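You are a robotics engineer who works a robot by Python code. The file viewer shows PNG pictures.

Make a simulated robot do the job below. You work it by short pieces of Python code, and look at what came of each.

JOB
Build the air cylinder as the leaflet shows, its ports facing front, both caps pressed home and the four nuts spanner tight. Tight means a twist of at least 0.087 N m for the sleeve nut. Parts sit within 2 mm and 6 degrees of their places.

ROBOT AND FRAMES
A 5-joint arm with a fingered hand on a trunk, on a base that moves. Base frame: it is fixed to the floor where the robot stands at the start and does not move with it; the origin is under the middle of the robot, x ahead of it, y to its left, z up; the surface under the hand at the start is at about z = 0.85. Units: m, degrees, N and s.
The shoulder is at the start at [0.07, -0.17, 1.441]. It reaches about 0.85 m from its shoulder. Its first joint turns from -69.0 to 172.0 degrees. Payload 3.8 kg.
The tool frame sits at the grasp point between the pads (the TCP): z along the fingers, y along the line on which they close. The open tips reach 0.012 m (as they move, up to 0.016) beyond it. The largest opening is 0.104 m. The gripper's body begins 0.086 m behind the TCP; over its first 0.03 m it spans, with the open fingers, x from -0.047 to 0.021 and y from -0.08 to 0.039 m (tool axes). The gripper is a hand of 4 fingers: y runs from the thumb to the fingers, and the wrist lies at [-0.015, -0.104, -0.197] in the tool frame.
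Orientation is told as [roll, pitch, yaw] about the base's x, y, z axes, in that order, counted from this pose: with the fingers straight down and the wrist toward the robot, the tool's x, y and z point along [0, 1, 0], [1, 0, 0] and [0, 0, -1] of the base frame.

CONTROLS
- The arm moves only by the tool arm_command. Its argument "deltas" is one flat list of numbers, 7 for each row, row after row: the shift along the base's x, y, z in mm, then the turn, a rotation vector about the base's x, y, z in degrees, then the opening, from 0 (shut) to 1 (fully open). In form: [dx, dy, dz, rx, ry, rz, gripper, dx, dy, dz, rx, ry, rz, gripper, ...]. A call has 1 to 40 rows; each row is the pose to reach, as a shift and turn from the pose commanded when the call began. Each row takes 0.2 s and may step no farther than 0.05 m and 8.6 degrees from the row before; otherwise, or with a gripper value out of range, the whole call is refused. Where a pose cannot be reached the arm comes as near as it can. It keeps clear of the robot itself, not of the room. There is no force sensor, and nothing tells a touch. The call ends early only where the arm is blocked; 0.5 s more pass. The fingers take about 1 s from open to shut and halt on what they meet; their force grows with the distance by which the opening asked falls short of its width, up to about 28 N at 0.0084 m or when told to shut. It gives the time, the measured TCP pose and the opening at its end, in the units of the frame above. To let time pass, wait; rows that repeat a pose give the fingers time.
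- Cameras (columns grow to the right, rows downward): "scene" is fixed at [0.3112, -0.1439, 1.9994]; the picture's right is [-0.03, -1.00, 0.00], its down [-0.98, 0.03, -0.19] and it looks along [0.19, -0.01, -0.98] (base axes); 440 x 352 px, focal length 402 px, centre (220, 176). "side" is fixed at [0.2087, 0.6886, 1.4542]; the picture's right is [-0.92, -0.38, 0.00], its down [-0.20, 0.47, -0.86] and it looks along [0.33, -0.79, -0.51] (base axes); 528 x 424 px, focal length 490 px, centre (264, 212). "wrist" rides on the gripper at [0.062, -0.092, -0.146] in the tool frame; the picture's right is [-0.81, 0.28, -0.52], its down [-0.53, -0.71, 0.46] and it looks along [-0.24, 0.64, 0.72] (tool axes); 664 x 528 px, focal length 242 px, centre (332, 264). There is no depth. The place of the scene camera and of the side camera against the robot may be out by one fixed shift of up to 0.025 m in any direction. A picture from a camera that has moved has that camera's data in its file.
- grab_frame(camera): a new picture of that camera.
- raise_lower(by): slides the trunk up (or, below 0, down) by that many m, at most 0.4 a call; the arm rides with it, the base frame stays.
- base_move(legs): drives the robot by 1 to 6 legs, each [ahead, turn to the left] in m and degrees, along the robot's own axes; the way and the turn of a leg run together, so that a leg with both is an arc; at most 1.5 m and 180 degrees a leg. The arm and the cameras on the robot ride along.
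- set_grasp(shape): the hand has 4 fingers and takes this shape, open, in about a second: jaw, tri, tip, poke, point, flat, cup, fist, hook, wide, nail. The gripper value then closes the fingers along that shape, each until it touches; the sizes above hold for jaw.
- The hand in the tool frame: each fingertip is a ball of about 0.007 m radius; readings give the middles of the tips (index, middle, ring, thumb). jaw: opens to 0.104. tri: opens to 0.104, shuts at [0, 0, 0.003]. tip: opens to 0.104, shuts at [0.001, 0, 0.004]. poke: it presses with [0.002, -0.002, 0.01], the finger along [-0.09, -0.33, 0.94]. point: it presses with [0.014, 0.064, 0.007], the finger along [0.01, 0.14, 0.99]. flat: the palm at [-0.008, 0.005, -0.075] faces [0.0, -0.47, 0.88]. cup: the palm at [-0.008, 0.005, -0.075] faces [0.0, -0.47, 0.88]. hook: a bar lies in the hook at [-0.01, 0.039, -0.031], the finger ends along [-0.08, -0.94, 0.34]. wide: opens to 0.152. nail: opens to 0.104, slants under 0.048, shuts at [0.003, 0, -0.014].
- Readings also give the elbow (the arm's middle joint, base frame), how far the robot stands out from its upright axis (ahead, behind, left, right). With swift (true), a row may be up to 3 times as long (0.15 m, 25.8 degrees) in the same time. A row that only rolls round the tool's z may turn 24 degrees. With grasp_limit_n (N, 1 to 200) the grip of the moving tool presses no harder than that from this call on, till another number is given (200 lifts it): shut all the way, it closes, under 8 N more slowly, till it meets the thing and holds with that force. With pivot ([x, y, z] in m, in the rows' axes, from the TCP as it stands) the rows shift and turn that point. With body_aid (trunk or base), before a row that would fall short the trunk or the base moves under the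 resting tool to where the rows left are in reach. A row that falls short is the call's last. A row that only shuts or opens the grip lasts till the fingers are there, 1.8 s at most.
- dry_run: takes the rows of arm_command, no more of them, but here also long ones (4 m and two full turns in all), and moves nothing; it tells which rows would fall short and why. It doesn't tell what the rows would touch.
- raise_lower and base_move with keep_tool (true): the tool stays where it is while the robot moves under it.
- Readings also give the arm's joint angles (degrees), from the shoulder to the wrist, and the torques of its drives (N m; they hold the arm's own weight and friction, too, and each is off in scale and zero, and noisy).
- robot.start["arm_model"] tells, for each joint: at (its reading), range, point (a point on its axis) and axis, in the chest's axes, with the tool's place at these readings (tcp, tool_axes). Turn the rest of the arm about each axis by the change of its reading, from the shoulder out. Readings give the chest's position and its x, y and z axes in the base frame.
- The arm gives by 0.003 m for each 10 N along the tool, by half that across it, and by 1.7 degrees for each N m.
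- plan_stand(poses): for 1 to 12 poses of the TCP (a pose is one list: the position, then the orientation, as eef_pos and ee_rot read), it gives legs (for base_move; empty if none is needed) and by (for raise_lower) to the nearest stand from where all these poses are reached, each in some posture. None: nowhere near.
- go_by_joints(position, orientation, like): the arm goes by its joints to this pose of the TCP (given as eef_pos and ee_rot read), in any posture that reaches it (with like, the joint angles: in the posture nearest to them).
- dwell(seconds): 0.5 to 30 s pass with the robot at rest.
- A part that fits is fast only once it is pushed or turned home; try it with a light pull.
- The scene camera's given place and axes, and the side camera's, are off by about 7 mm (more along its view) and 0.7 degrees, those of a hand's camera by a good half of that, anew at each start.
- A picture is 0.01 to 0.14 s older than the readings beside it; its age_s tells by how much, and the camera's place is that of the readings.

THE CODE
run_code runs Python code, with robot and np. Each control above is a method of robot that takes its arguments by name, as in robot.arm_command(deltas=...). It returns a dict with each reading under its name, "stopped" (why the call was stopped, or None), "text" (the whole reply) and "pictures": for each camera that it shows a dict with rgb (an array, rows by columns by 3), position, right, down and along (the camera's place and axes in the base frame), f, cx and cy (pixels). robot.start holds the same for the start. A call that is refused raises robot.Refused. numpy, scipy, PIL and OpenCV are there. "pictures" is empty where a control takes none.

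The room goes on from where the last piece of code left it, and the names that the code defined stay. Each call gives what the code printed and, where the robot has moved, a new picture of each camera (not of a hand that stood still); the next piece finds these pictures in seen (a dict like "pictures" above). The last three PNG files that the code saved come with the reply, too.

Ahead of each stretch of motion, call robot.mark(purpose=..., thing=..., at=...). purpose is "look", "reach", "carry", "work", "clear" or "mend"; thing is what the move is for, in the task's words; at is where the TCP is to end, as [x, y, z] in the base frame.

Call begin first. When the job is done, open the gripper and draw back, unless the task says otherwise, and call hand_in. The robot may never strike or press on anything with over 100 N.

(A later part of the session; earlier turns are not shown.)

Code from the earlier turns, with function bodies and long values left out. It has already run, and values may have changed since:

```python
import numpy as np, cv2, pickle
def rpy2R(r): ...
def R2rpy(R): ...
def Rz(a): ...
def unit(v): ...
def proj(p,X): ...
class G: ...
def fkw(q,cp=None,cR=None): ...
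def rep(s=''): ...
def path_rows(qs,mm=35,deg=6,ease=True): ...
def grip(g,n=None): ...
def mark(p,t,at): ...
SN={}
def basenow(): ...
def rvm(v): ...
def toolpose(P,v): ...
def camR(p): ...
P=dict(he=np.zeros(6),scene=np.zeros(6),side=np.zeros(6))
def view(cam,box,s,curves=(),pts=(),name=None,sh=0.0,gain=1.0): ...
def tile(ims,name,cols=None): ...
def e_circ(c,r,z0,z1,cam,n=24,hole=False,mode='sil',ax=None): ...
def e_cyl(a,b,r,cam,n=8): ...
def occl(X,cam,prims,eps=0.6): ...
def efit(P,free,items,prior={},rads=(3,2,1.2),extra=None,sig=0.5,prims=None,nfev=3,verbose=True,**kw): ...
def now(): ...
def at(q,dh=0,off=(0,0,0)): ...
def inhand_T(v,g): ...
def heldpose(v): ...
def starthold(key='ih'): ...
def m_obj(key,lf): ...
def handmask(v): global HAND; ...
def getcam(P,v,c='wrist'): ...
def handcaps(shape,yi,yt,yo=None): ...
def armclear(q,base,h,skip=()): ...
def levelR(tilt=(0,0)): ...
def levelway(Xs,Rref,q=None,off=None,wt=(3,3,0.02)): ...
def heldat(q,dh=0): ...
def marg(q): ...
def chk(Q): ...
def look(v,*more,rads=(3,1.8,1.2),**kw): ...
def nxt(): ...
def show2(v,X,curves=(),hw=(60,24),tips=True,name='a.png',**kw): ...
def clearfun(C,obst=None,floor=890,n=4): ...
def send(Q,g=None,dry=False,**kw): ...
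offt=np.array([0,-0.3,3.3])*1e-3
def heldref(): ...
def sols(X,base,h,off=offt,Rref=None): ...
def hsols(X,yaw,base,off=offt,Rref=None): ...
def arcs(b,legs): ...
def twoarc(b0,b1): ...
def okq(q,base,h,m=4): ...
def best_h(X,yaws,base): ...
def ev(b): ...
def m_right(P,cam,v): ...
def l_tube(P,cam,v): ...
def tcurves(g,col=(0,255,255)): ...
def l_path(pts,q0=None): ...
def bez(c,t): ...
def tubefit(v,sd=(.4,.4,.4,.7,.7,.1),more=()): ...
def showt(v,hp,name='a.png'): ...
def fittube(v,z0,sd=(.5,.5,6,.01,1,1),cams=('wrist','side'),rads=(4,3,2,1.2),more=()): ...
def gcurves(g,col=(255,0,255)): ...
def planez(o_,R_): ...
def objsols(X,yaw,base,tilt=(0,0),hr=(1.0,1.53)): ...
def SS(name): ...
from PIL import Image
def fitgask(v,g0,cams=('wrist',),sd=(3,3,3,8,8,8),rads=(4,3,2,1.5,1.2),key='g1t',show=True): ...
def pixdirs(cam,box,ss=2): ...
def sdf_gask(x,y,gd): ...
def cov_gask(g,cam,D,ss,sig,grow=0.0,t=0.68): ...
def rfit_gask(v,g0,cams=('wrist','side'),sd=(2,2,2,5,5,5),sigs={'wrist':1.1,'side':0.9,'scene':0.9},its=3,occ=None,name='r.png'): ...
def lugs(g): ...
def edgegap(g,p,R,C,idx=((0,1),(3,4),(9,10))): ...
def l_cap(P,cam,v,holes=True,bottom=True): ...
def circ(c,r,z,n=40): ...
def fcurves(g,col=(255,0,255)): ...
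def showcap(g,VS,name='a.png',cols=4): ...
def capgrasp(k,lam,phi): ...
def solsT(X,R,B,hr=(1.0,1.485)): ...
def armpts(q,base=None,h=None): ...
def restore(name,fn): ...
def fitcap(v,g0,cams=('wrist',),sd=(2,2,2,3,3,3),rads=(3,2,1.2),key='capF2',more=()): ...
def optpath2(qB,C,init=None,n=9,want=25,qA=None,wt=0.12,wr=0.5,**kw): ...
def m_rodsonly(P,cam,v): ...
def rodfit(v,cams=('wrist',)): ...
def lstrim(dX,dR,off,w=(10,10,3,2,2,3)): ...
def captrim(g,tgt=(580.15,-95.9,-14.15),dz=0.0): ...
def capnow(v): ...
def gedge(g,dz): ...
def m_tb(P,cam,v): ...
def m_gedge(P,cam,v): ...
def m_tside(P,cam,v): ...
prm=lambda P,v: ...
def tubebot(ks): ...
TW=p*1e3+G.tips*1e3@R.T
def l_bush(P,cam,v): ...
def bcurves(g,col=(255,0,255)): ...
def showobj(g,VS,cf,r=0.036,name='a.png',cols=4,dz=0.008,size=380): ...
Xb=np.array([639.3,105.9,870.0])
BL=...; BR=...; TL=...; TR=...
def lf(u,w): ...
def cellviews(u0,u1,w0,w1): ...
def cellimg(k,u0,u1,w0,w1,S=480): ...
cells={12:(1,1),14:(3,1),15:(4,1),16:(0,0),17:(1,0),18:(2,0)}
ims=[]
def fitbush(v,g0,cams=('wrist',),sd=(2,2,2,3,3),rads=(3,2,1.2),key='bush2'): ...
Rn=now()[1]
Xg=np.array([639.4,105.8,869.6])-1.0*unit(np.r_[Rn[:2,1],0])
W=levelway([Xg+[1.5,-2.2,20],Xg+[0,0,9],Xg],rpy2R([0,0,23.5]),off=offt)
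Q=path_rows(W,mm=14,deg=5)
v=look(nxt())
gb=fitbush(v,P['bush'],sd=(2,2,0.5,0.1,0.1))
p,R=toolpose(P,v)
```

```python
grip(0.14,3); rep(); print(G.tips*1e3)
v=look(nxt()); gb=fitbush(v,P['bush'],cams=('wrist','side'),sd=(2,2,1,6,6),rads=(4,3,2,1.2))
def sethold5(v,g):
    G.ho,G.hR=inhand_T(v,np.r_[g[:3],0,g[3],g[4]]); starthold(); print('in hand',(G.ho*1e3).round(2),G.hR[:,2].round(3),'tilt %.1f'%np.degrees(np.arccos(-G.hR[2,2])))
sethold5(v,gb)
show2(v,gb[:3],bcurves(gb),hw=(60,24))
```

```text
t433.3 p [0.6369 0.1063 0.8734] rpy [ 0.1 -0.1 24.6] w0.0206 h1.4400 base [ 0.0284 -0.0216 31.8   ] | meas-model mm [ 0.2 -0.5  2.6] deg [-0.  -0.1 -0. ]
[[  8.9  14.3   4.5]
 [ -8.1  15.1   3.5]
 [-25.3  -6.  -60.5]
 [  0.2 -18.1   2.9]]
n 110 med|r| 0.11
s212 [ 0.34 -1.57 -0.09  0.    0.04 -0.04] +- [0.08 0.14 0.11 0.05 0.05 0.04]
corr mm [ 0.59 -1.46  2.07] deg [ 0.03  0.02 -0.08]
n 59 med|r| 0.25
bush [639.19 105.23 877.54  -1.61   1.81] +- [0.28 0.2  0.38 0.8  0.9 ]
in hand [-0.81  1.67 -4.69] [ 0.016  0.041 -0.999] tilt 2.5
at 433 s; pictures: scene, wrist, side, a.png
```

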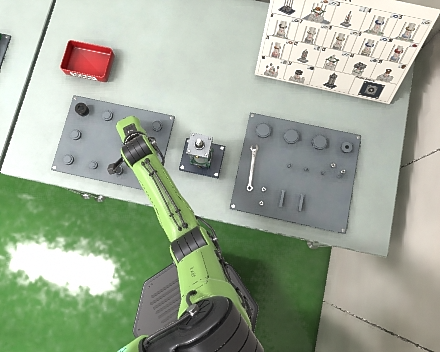

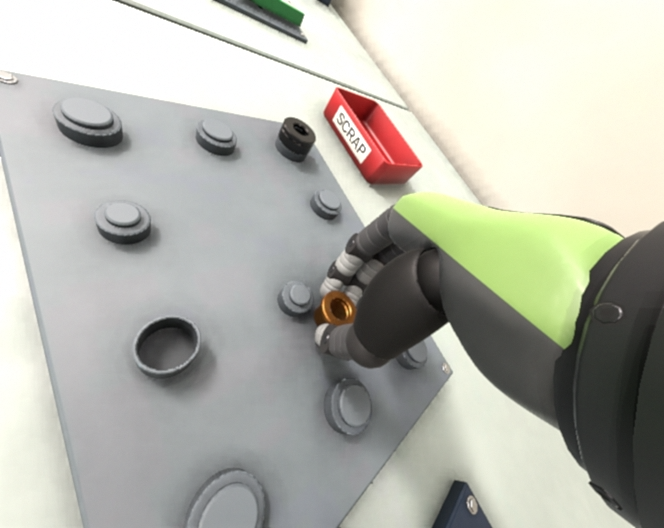

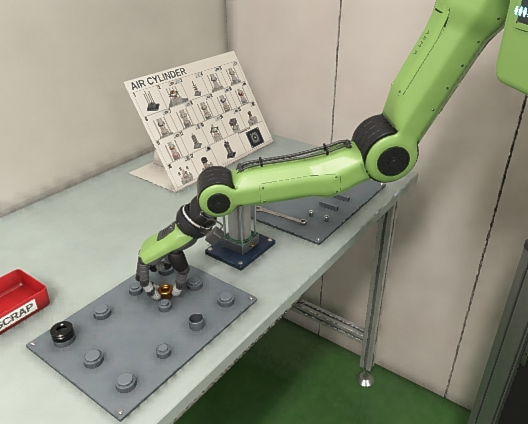

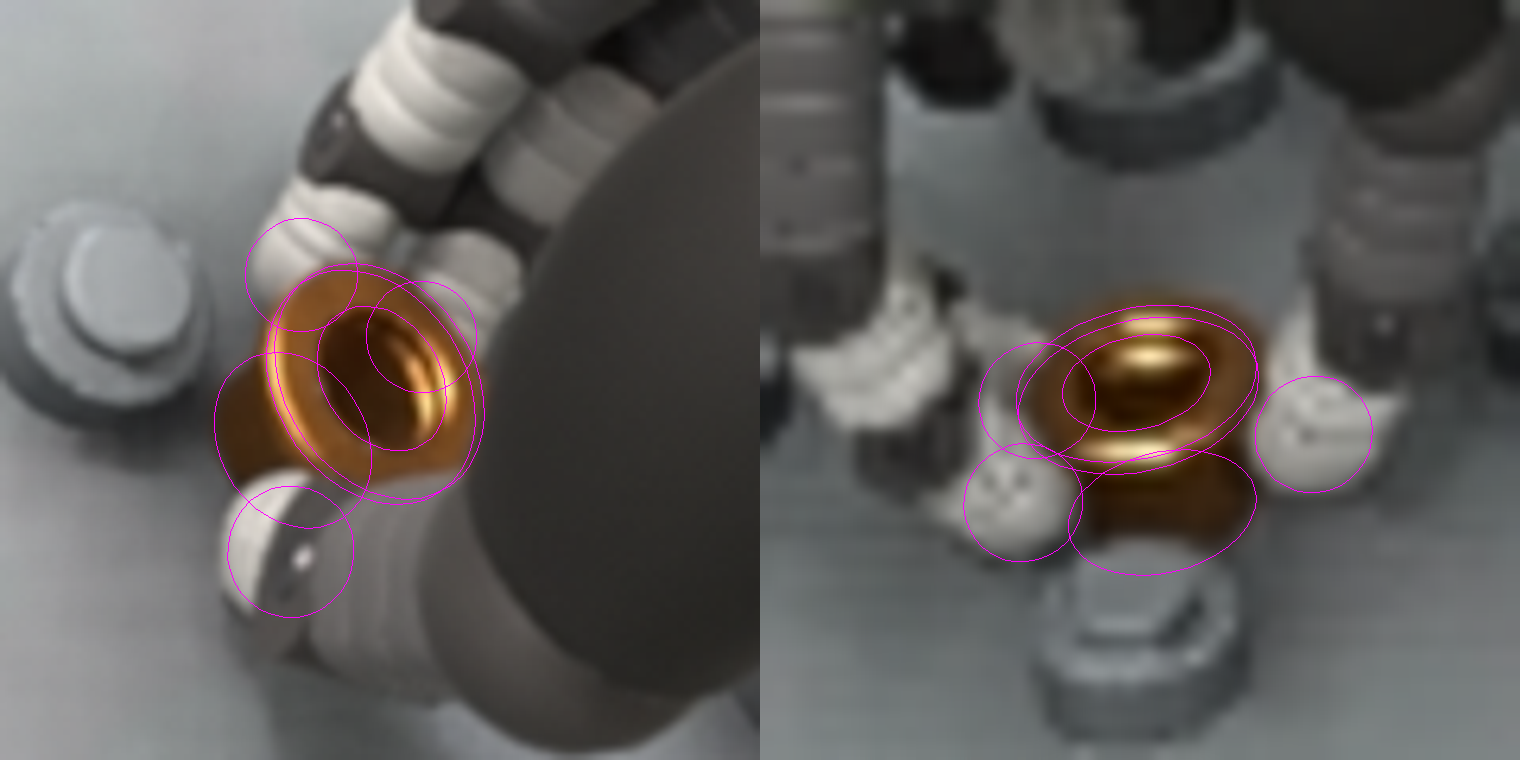

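```python
G.dp=np.array([0.0,-1.0,2.0])*1e-3
Rref=heldref(); X0=at(G.q,0,G.ho)*1e3
W0=levelway([X0+[0,0,12],X0+[0,0,30]],now()[1])
sB=sols(np.array([580.5,-95.7,1075]),basenow(),G.hc,off=G.ho,Rref=Rref); print(sB)
qB=levelway([np.array([580.5,-95.7,1075])],Rz(sB[0][0])@Rref,q=sB[0][1])[0]; print(heldat(qB))
Cb=handcaps('tri',15,-18)+[(G.ho*1e3+[0,0,6],G.ho*1e3+[0,0,10],12)]
W=W0+optpath2(qB,Cb,want=20,n=7,qA=W0[-1],floor=885,wr=0.8)
Q=path_rows(W,mm=32,deg=7); ok=chk(Q); cf=clearfun(Cb,floor=850); cs=[cf(q).min() for q in Q]; ac=[armclear(q,basenow(),G.hc)[0] for q in Q]
for q,c_,a_ in zip(Q,cs,ac): print(q.round(0),np.round(heldat(q),0),'%.0f'%c_,'%.0f'%marg(q),a_)
if ok and min(cs)>3 and min(ac)>20:
    mark('carry','bush',at(qB)); send(Q); rep()
    v=look(nxt()); g0=heldpose(v); print(g0); gb=fitbush(v,g0[[0,1,2,4,5]],cams=('wrist','side'),sd=(2,2,2,6,6),rads=(4,3,2,1.2))
    show2(v,gb[:3]-[0,0,20],bcurves(gb),hw=(70,30))
```

```text
[(np.float64(-16.463250514304498), array([ -1.5596,  31.2883, 125.5741, -98.5708,  56.3974])), (np.float64(14.882005967327546), array([-59.2686, 127.368 , 124.9436, -47.2857, 141.5629]))]
[ 580.5002  -95.704  1074.9989    0.      -15.9406]
[ 17.   4.  70. -50.   7.] [639. 106. 890.   2.  24.] 18 14 66
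[ 16.   5.  76. -56.   8.] [639. 103. 915.   2.  24.] 43 14 74
[ 14.   7.  83. -61.  13.] [640.  82. 938.   2.  19.] 66 17 68
[ 13.   9.  89. -66.  18.] [639.  63. 962.   2.  15.] 83 19 61
[ 12.  12.  96. -71.  22.] [637.  44. 987.   2.  11.] 81 21 63
[ 11.  14. 101. -77.  27.] [ 634.   26. 1011.    2.    7.] 70 24 72
[  9.  17. 107. -82.  32.] [ 630.    6. 1035.    2.    3.] 63 26 86
[  8.  20. 112. -87.  37.] [ 624.  -14. 1057.    2.   -2.] 57 28 103
[  6.  23. 118. -92.  43.] [ 615.  -38. 1075.    2.   -7.] 53 23 118
[  3.  27. 122. -95.  50.] [ 601.  -64. 1082.    2.  -11.] 29 20 125
[ -0.  30. 125. -97.  54.] [ 587.  -86. 1078.    1.  -15.] 11 18 123
[ -2.  31. 125. -98.  56.] [ 581.  -96. 1075.    0.  -16.] 7 17 121
 t436.2 p [ 0.5798 -0.0949  1.0719] rpy [  0.7  -2.5 -15.7] w0.0177 h1.4400 base [ 0.0284 -0.0216 31.8   ] | meas-model mm [ 0.5 -1.4  3.6] deg [-0.2 -0.1  0.2]
n 209 med|r| 0.10
s213 [-0.06 -0.27 -0.55 -0.    0.07  0.09] +- [0.22 0.14 0.17 0.03 0.06 0.03]
corr mm [ 0.7 -0.9  3.5] deg [-0.17  0.02  0.24]
[ 581.2099  -95.5823 1076.4983  -40.1381   -0.1985   -0.0009]
n 59 med|r| 0.23
bush [ 580.44  -95.16 1077.94    2.38    0.89] +- [0.31 0.29 0.38 0.7  1.05]
at 436 s; pictures: scene, wrist, side, a.png
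```

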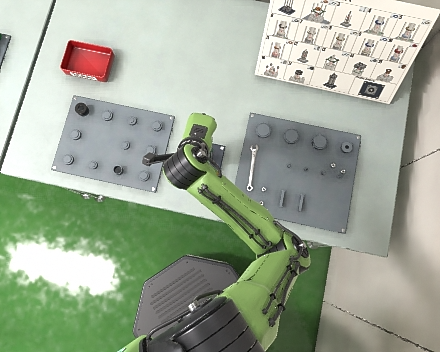

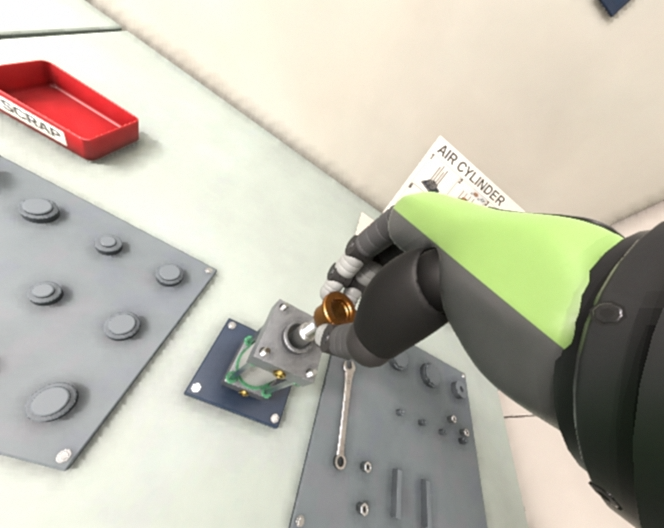

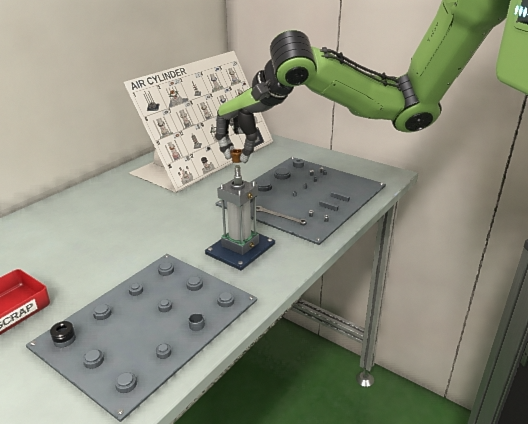

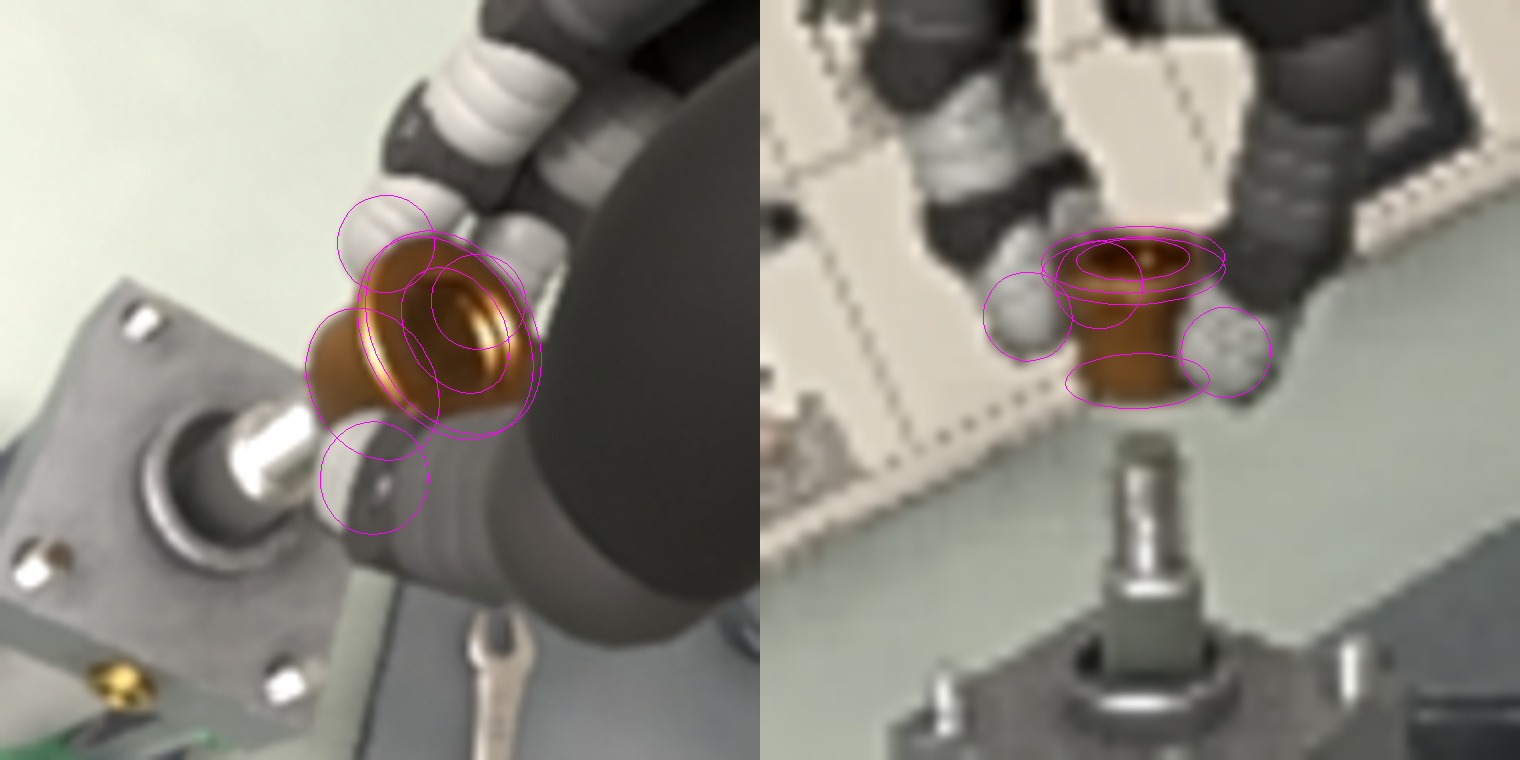

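```python
def m_rodtop(P,cam,v):
    x,y=P['rtop']; return [(e_cyl([x,y,1029],[x,y,1044],5.8,cam,8),None),(e_cyl([x,y,1014],[x,y,1023],7.85,cam,6),None)]
def fitrodtop(VS):
    P['rtop']=np.array([580.3,-95.9]); s=efit(P,['rtop'],[(k,c,m_rodtop) for k,c in VS],prior={'rtop':(np.array([580.3,-95.9]),[2,2])},rads=(2.5,1.8,1.2)); print('rod top',P['rtop'].round(2),s['rtop'].round(2)); return P['rtop'].copy()
fitrodtop([('s209','wrist'),('s209','side'),('s213','side'),('s210','scene'),('s211','scene'),('s212','scene')])
rt_=fitrodtop([('s209','wrist'),('s209','side'),('s213','side'),('s213','wrist')])
gc=fitcap(v,[581,-95.3,1002.2,-14.1,0,0],cams=('wrist','side'),sd=(0.7,0.7,3,1,1.5,1.5))
print('bush bottom',gb[:3]+rvm(np.array([gb[3],gb[4],0]))@[0,0,-19.6])
def rodcurves(c): return [(circ0(c,5.8,z)*1e-3,(0,255,255)) for z in(1028,1046.3)]+[(circ0(c,7.85,z)*1e-3,(0,255,255)) for z in(1012,1025)]
show2(v,np.array([580,-96,1040]),bcurves(gb)+rodcurves(rt_)+fcurves(gc,(255,255,0)),hw=(60,26),tips=False)
showobj(np.array([580,-96,1040.]),[('s209','wrist'),('s209','side'),('s211','scene')],lambda g:rodcurves(rt_),r=0.035,name='b.png',size=500)
```

```text
n 166 med|r| 0.20
rod top [580.04 -95.96] [0.12 0.11]
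n 102 med|r| 0.22
rod top [580.24 -96.08] [0.1  0.12]
n 190 med|r| 0.25
cap [ 581.12  -95.01 1002.19  -14.38   -0.24   -0.22] +- [0.09 0.11 0.19 0.21 0.31 0.29]
bush bottom [ 580.1403  -94.3468 1058.3613]
at 436 s; pictures: a.png, b.png
```

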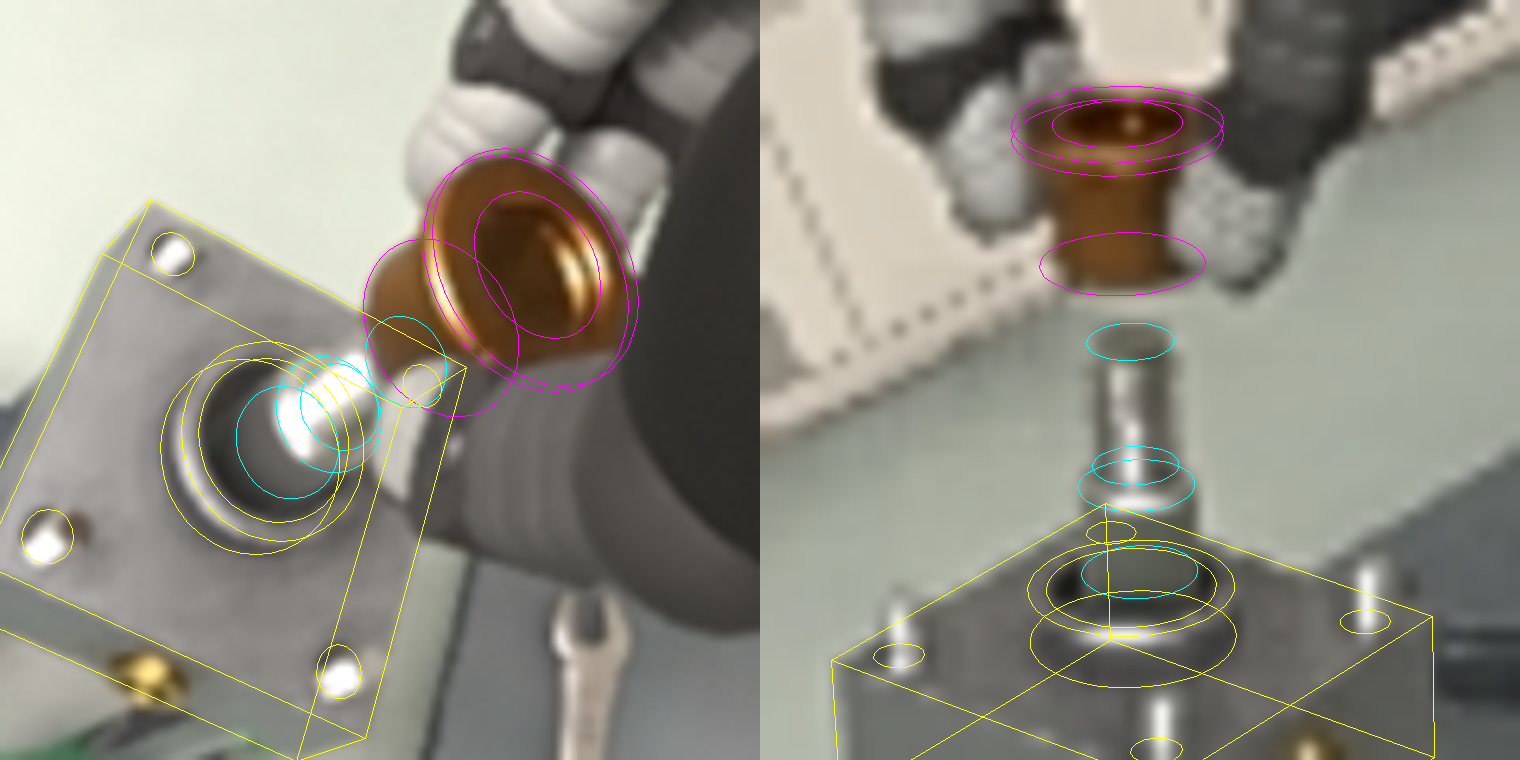

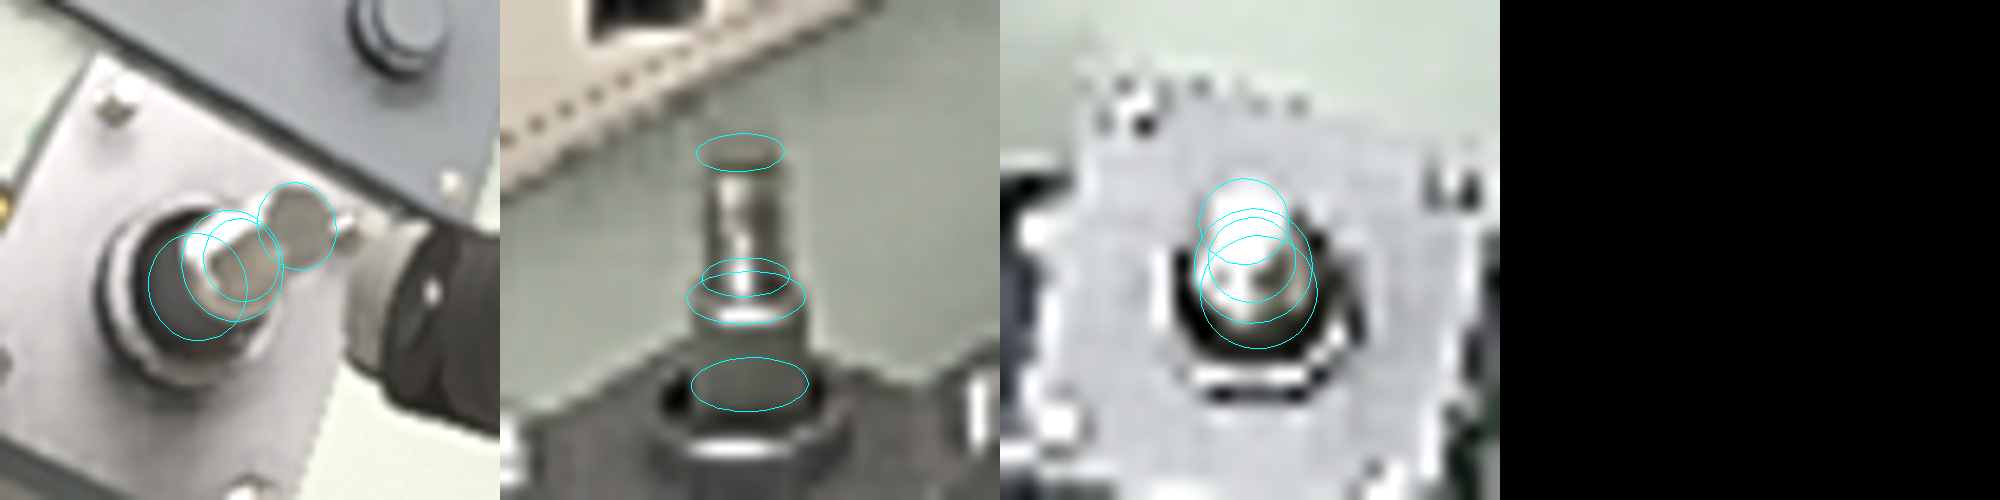

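```python
gb2=gb.copy(); gb2[3:]*=0.85
sethold5(v,gb2); Rl=levelR()
W=levelway([np.array([580.5,-95.7,z]) for z in(1070,1060,1049)],Rl); Q=path_rows(W,mm=12,deg=4)
for q in Q: print(heldat(q).round(1))
mark('carry','bush',at(Q[-1])); send(Q); rep()
v=look(nxt()); g0=heldpose(v); print(g0); gb=fitbush(v,g0[[0,1,2,4,5]],cams=('wrist','side'),sd=(1,1,1,2,2),rads=(2.5,2,1.2))
print('bush bottom',gb[:3]+rvm(np.array([gb[3],gb[4],0]))@[0,0,-19.6])
show2(v,gb[:3]-[0,0,15],bcurves(gb)+rodcurves(rt_),hw=(60,26),tips=False)
```

```text
in hand [-0.59  0.88 -6.17] [-0.018  0.064 -0.998] tilt 3.8
[ 580.5  -95.8 1076.8    1.5  -14.3]
[ 580.5  -96.2 1072.5    0.3  -11.3]
[ 580.5  -95.6 1062.3    0.    -9.3]
[ 580.5  -95.7 1053.3    0.    -8.2]
[ 580.5  -95.7 1049.     0.    -7.7]
 t437.6 p [ 0.5796 -0.096   1.0414] rpy [-1.1 -3.6 -7.8] w0.0174 h1.4400 base [ 0.0284 -0.0216 31.8   ] | meas-model mm [ 0.2 -1.8  2.1] deg [-0.2  0.1  0.1]
n 212 med|r| 0.09
s214 [ 0.59  0.48 -0.23 -0.09 -0.   -0.02] +- [0.19 0.11 0.17 0.03 0.06 0.03]
corr mm [ 0.46 -1.65  2.32] deg [-0.29  0.02  0.11]
[ 580.2639  -96.4172 1047.8227    7.6988   -0.1165   -0.007 ]
n 62 med|r| 0.19
bush [ 580.52  -96.99 1046.98   -0.05   -0.48] +- [0.3  0.25 0.31 0.66 1.01]
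bush bottom [ 580.6809  -97.0117 1027.3791]
at 438 s; pictures: scene, wrist, side, a.png
```

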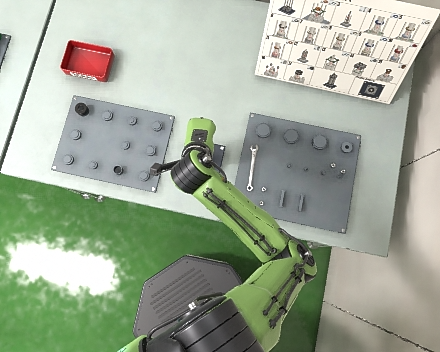

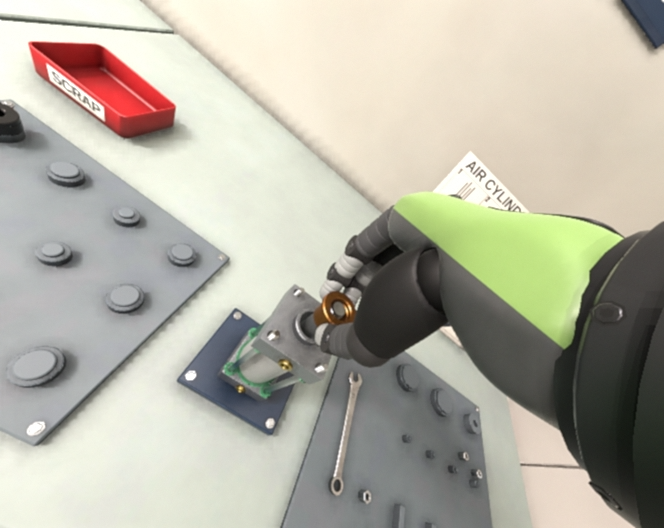

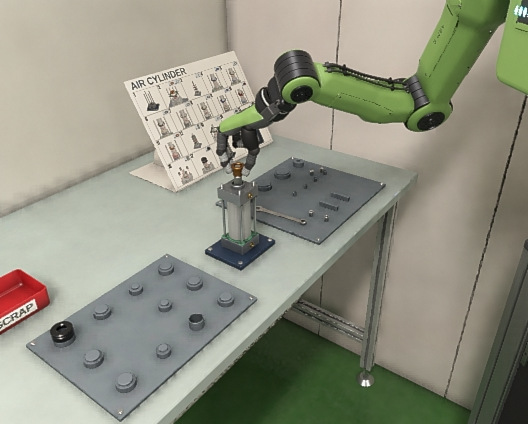

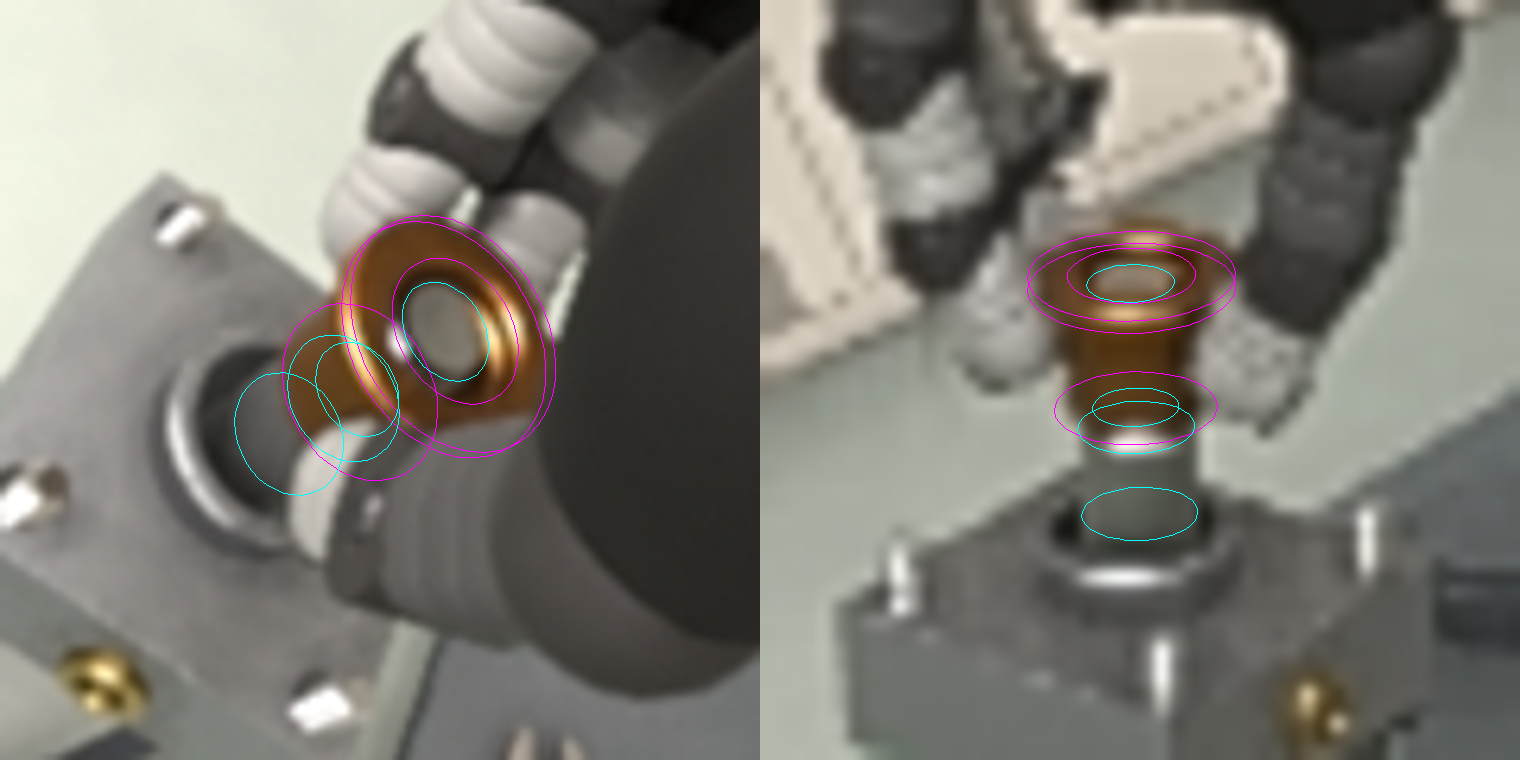

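```python
gm5=0.5*(gb+g0[[0,1,2,4,5]]); sethold5(v,gm5); Rl=levelR()
W=levelway([np.array(x) for x in((580.3,-96.0,1046),(580.3,-95.9,1040),(580.7,-95.5,1033),(580.8,-95.4,1027.3))],Rl); Q=np.array(W)
for q in Q: print(heldat(q).round(1))
mark('carry','bush',at(Q[-1])); send(Q); rep()
v=look(nxt()); g0=heldpose(v); print(g0); gb=fitbush(v,g0[[0,1,2,4,5]],cams=('wrist','side'),sd=(1,1,2,2,2),rads=(2.5,2,1.2))
print('bush bottom',gb[:3]+rvm(np.array([gb[3],gb[4],0]))@[0,0,-19.6])
show2(v,gb[:3]-[0,0,12],bcurves(gb),hw=(60,26),tips=False)
```

```text
in hand [-0.85  1.02 -5.73] [-0.019  0.06  -0.998] tilt 3.6
[ 580.3  -96.  1046.     0.    -7.9]
[ 580.3  -95.9 1040.     0.    -7.2]
[ 580.7  -95.5 1033.     0.    -6.3]
[ 580.8  -95.4 1027.3    0.    -5.6]
 t438.7 p [ 0.5808 -0.0935  1.0218] rpy [-0.9 -3.5 -5.6] w0.0170 h1.4400 base [ 0.0284 -0.0216 31.8   ] | meas-model mm [ 1.1 -0.6  2.6] deg [-0.1 -0.1  0.1]
n 207 med|r| 0.08
s215 [-0.29 -0.54 -0.49 -0.04  0.01 -0.01] +- [0.18 0.1  0.17 0.03 0.06 0.03]
corr mm [ 0.45 -1.06  2.17] deg [-0.13 -0.01  0.08]
[ 580.7943  -94.8041 1027.1541    2.2244    0.1553   -0.0262]
n 31 med|r| 0.23
bush [ 581.23  -95.31 1027.9    -1.53    1.2 ] +- [0.39 0.39 0.5  0.99 1.33]
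bush bottom [ 580.8226  -95.8376 1008.3123]
at 439 s; pictures: scene, wrist, side, a.png
```

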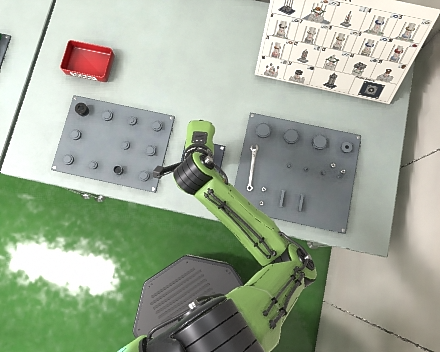

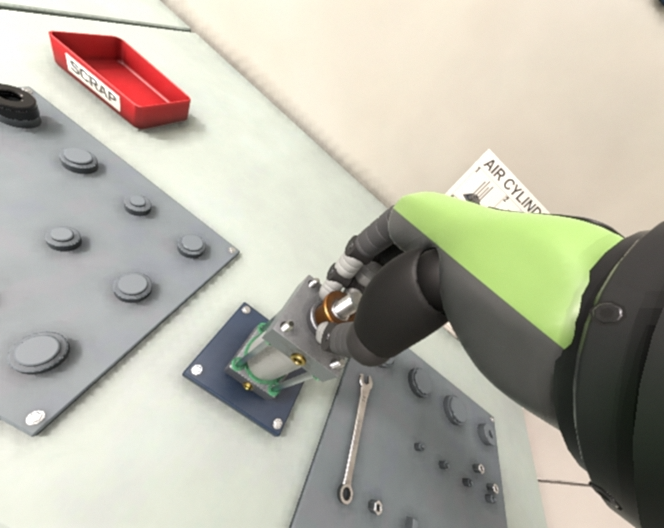

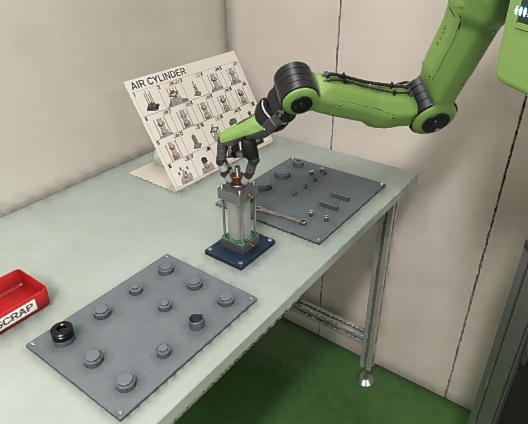

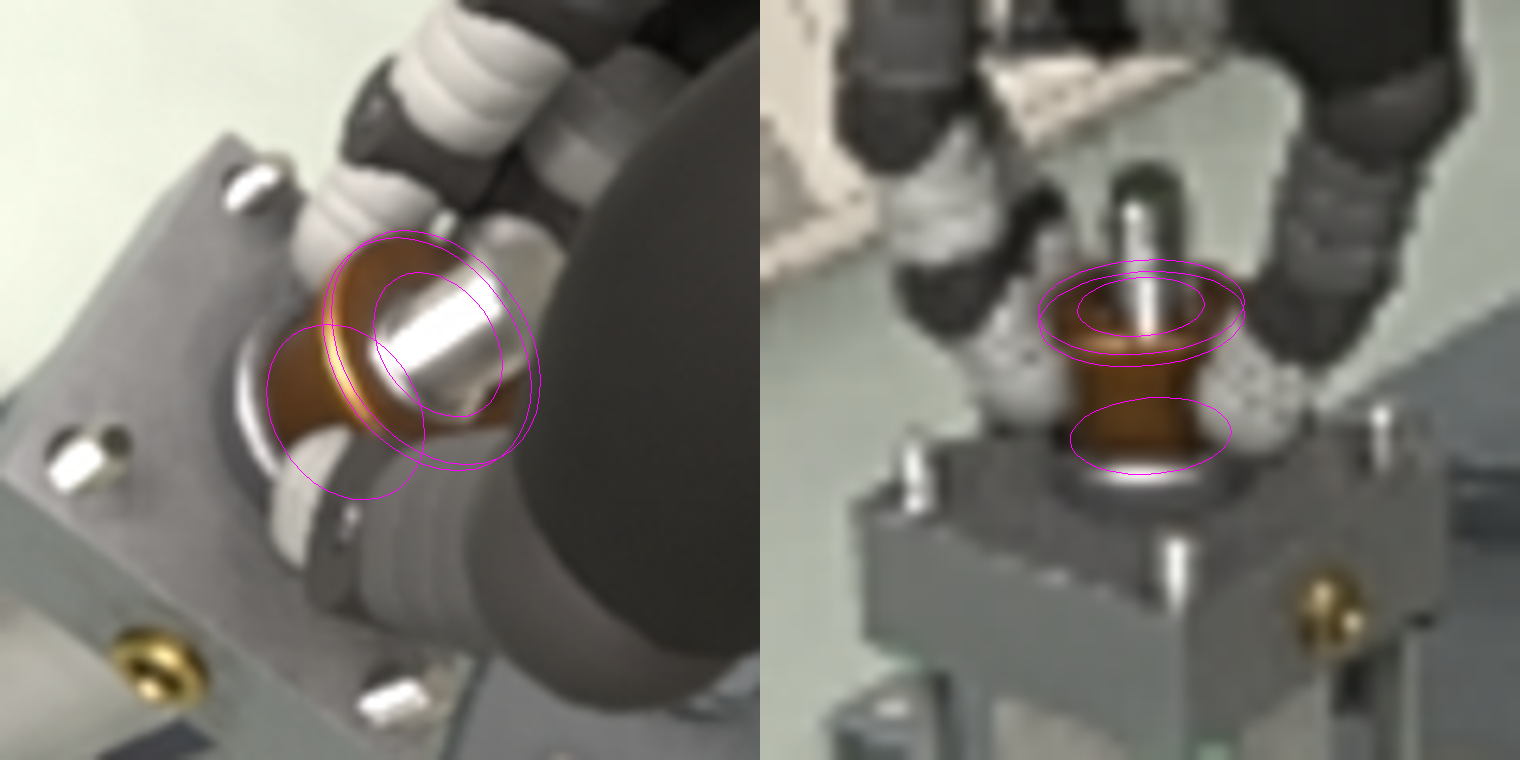

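```python
mark('clear','bush',G.p)
grip(0.35); rep()
v=look(nxt())
for z in (1012,1020,1027): gb=fitbush(v,[580.8,-95.4,z,0,0],cams=('wrist','side'),sd=(0.7,0.7,3,1,1),rads=(2.5,2,1.2))
show2(v,np.array([580.8,-95.4,1015]),[],hw=(60,26),tips=False)
```

```text
t440.2 p [ 0.5808 -0.0934  1.0222] rpy [-0.9 -3.5 -5.6] w0.0368 h1.4400 base [ 0.0284 -0.0216 31.8   ] | meas-model mm [ 1.1 -0.5  3. ] deg [-0.1 -0.1  0.1]
n 207 med|r| 0.09
s216 [-0.15 -0.54 -0.34 -0.06 -0.01  0.01] +- [0.17 0.1  0.17 0.03 0.05 0.03]
corr mm [ 0.56 -0.97  2.68] deg [-0.15 -0.04  0.09]
n 30 med|r| 0.44
bush [ 580.87  -95.25 1013.71   -0.73   -0.21] +- [0.4  0.33 0.51 0.9  0.92]
n 21 med|r| 0.81
bush [ 580.47  -95.94 1024.86   -0.08   -0.51] +- [0.45 0.38 0.68 0.87 0.95]
n 38 med|r| 0.52
bush [ 580.94  -93.85 1029.24   -0.06    0.57] +- [0.35 0.33 0.52 0.76 0.79]
at 440 s; pictures: scene, wrist, side, a.png
```

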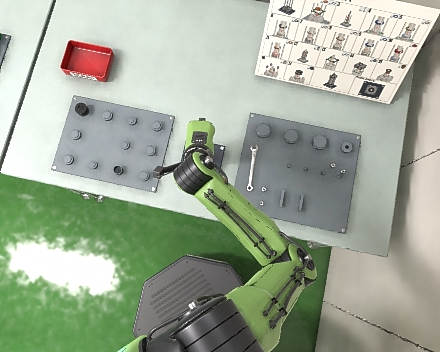

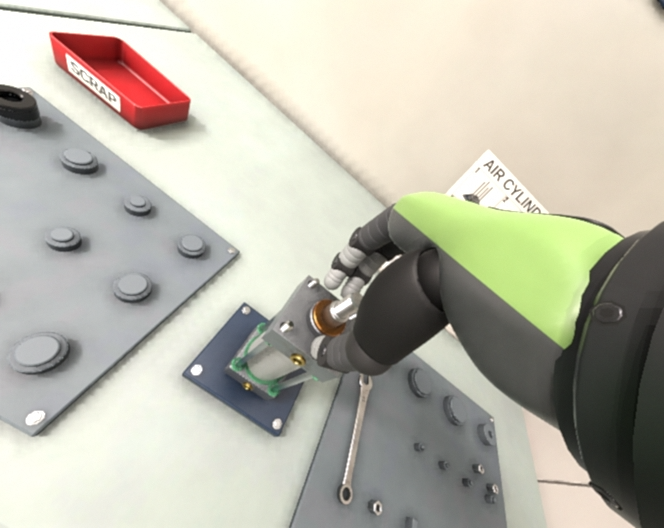

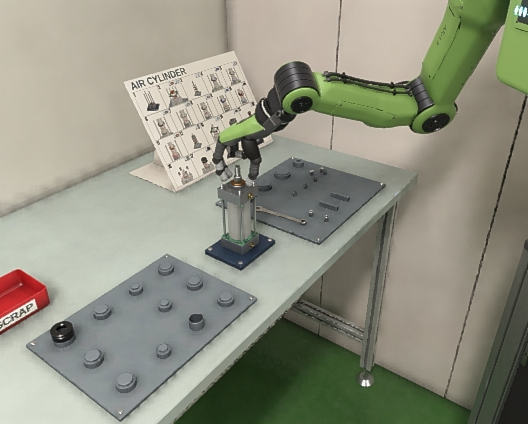

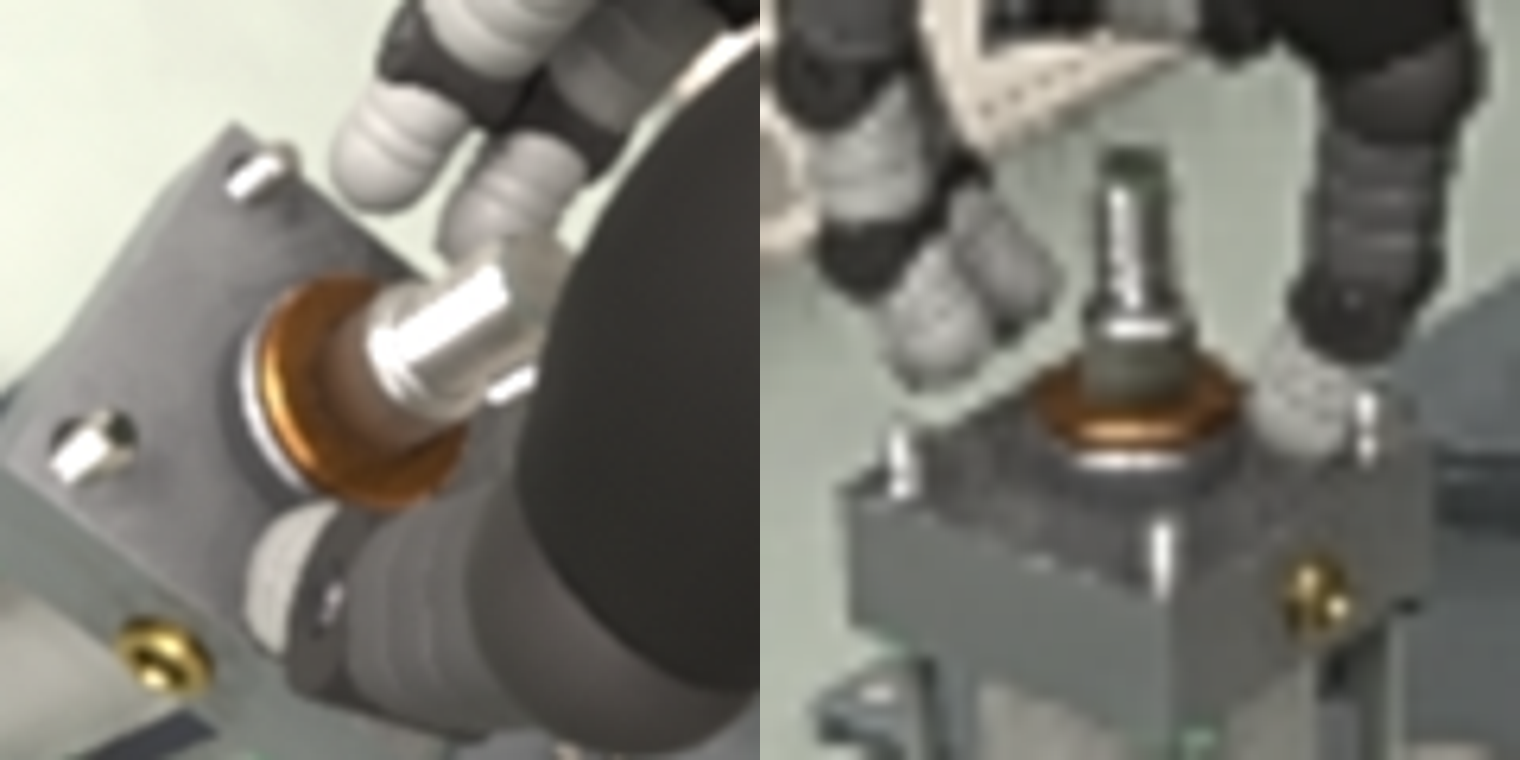

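```python
def l_flange(P,cam,v):
    Rf,tf,Rb,Lb_,Ri=P['d_bush']; E=e_circ((0,0),Rf,-tf,0,cam,48); return [(E[:3]+(E[3]&~occl(E[0],cam,[('c',0,0,8.6,-1,35)]),),'orange')]
P['bush2']=np.array([580.8,-95.4,1013,0,0]); s=efit(P,['bush2'],[(v,c,m_obj('bush2',l_flange)) for c in('wrist','side')],prior={'bush2':(P['bush2'].copy(),[0.6,0.6,3,1,1])},rads=(2.5,2,1.2)); print(P['bush2'].round(2),s)
gc=fitcap(v,[581,-95.3,1002.2,-14.1,0,0],cams=('wrist','side'),sd=(0.7,0.7,3,1,1.5,1.5))
cam=getcam(P,v); u=proj(cam,np.array([574,-90,1010])*1e-3); bx=(u[0]-20,u[1]-24,u[0]+20,u[1]+22)
tile([view(cam,bx,18,bcurves(P['bush2'])[:3]+fcurves(gc,(0,255,255))[2:5],sh=0.5),view(cam,bx,18,sh=0.5)],'a.png')
# flange thickness from the carry pictures
ims=[]
for k in('s213','s214','s215'):
    cam=getcam(P,k); ims.append(view(cam,(312,285,362,335),10,sh=0.5))
tile(ims,'b.png')
```

```text
n 55 med|r| 0.18
[ 580.24  -94.87 1015.11   -0.87    0.06] {'bush2': array([0.2334, 0.1985, 0.3387, 0.847 , 0.759 ])}
n 172 med|r| 0.37
cap [ 580.85  -95.06 1001.95  -14.13   -0.45    0.1 ] +- [0.13 0.12 0.2  0.21 0.3  0.3 ]
at 440 s; pictures: a.png, b.png
```

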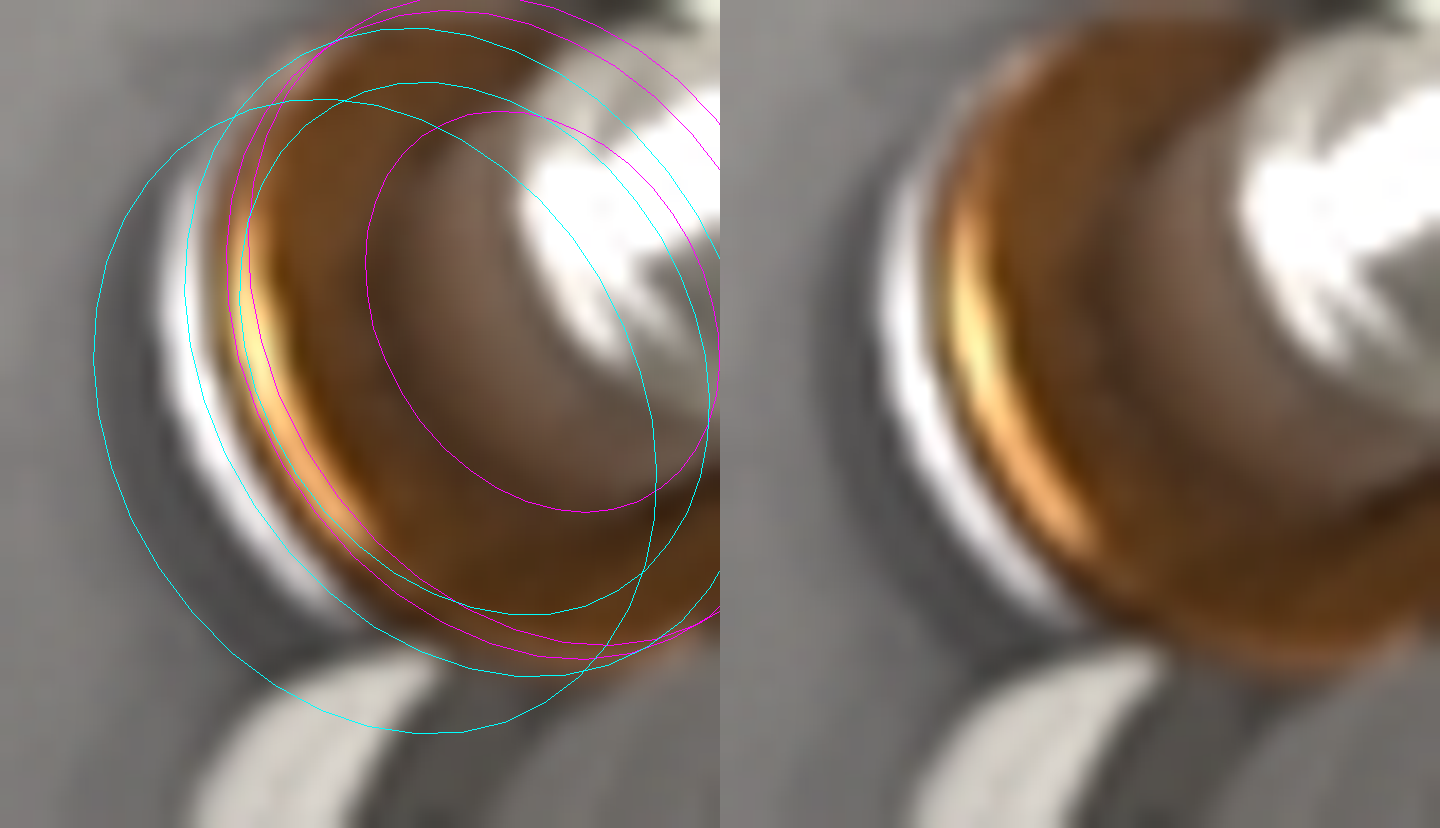

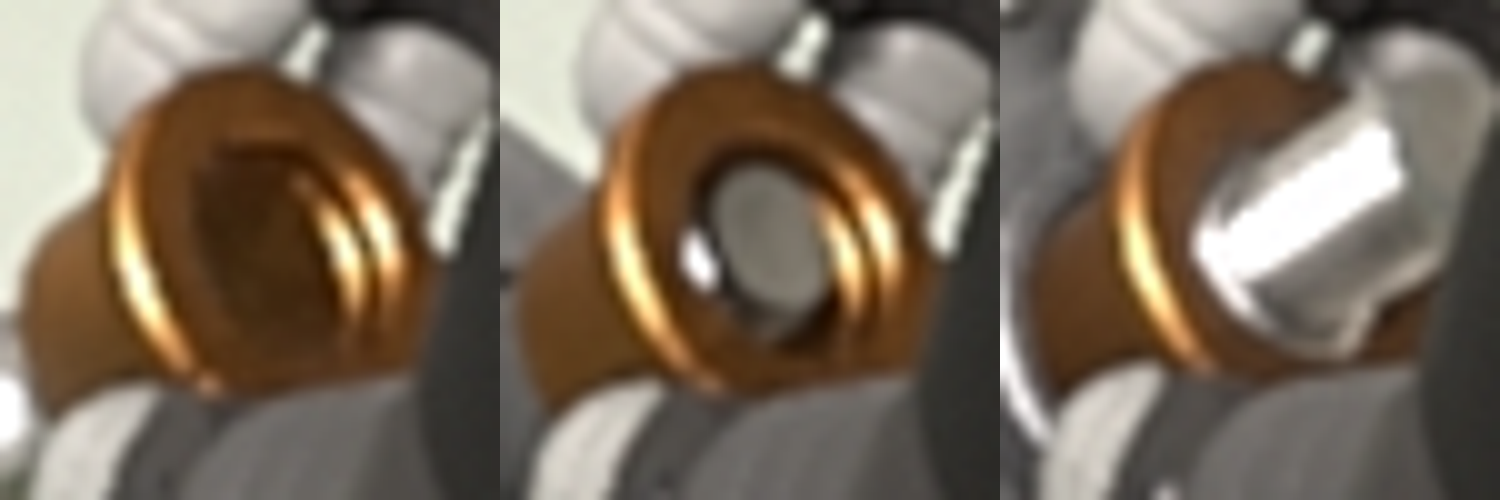

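```python
Ru=rpy2R([0,0,-10]); yh=Ru[:,1]; Xc0=np.array([580.4,-95.6,0])-1.2*np.r_[yh[:2],0]
W=levelway([Xc0+[0,0,1023],Xc0+[0,0,1026]],Ru,off=offt)
for q in W: print((at(q,0,offt)*1e3).round(1),R2rpy(G.dR@fkw(q)[1]).round(1))
mark('reach','bush',(Xc0+[0,0,1026])*1e-3)
send(np.array([W[0],W[1],W[1]]),[0.35,0.28,0.145],grasp_limit_n=25); rep(); print(G.r['joint torques'])
v=look(nxt()); p,R=toolpose(P,v); TW=p*1e3+G.tips*1e3@R.T; print(TW.round(1),np.linalg.norm(TW[:,:2]-[580.3,-95.5],axis=1).round(1))
show2(v,np.array([580.8,-95.4,1018]),[],hw=(60,26),tips=True)
```

```text
[ 579.2  -95.4 1023. ] [  0.   -0.  -13.9]
[ 579.2  -95.4 1026. ] [  0.   -0.  -14.3]
Traceback (most recent call last):
  File "code348", line 5, in <module>
    send(np.array([W[0],W[1],W[1]]),[0.35,0.28,0.145],grasp_limit_n=25); rep(); print(G.r['joint torques'])
    ~~~~^^^^^^^^^^^^^^^^^^^^^^^^^^^^^^^^^^^^^^^^^^^^^^^^^^^^^^^^^^^^^^^
Refused: row 1 steps farther than a row can; nothing moved
at 440 s; pictures: scene, wrist, side
```

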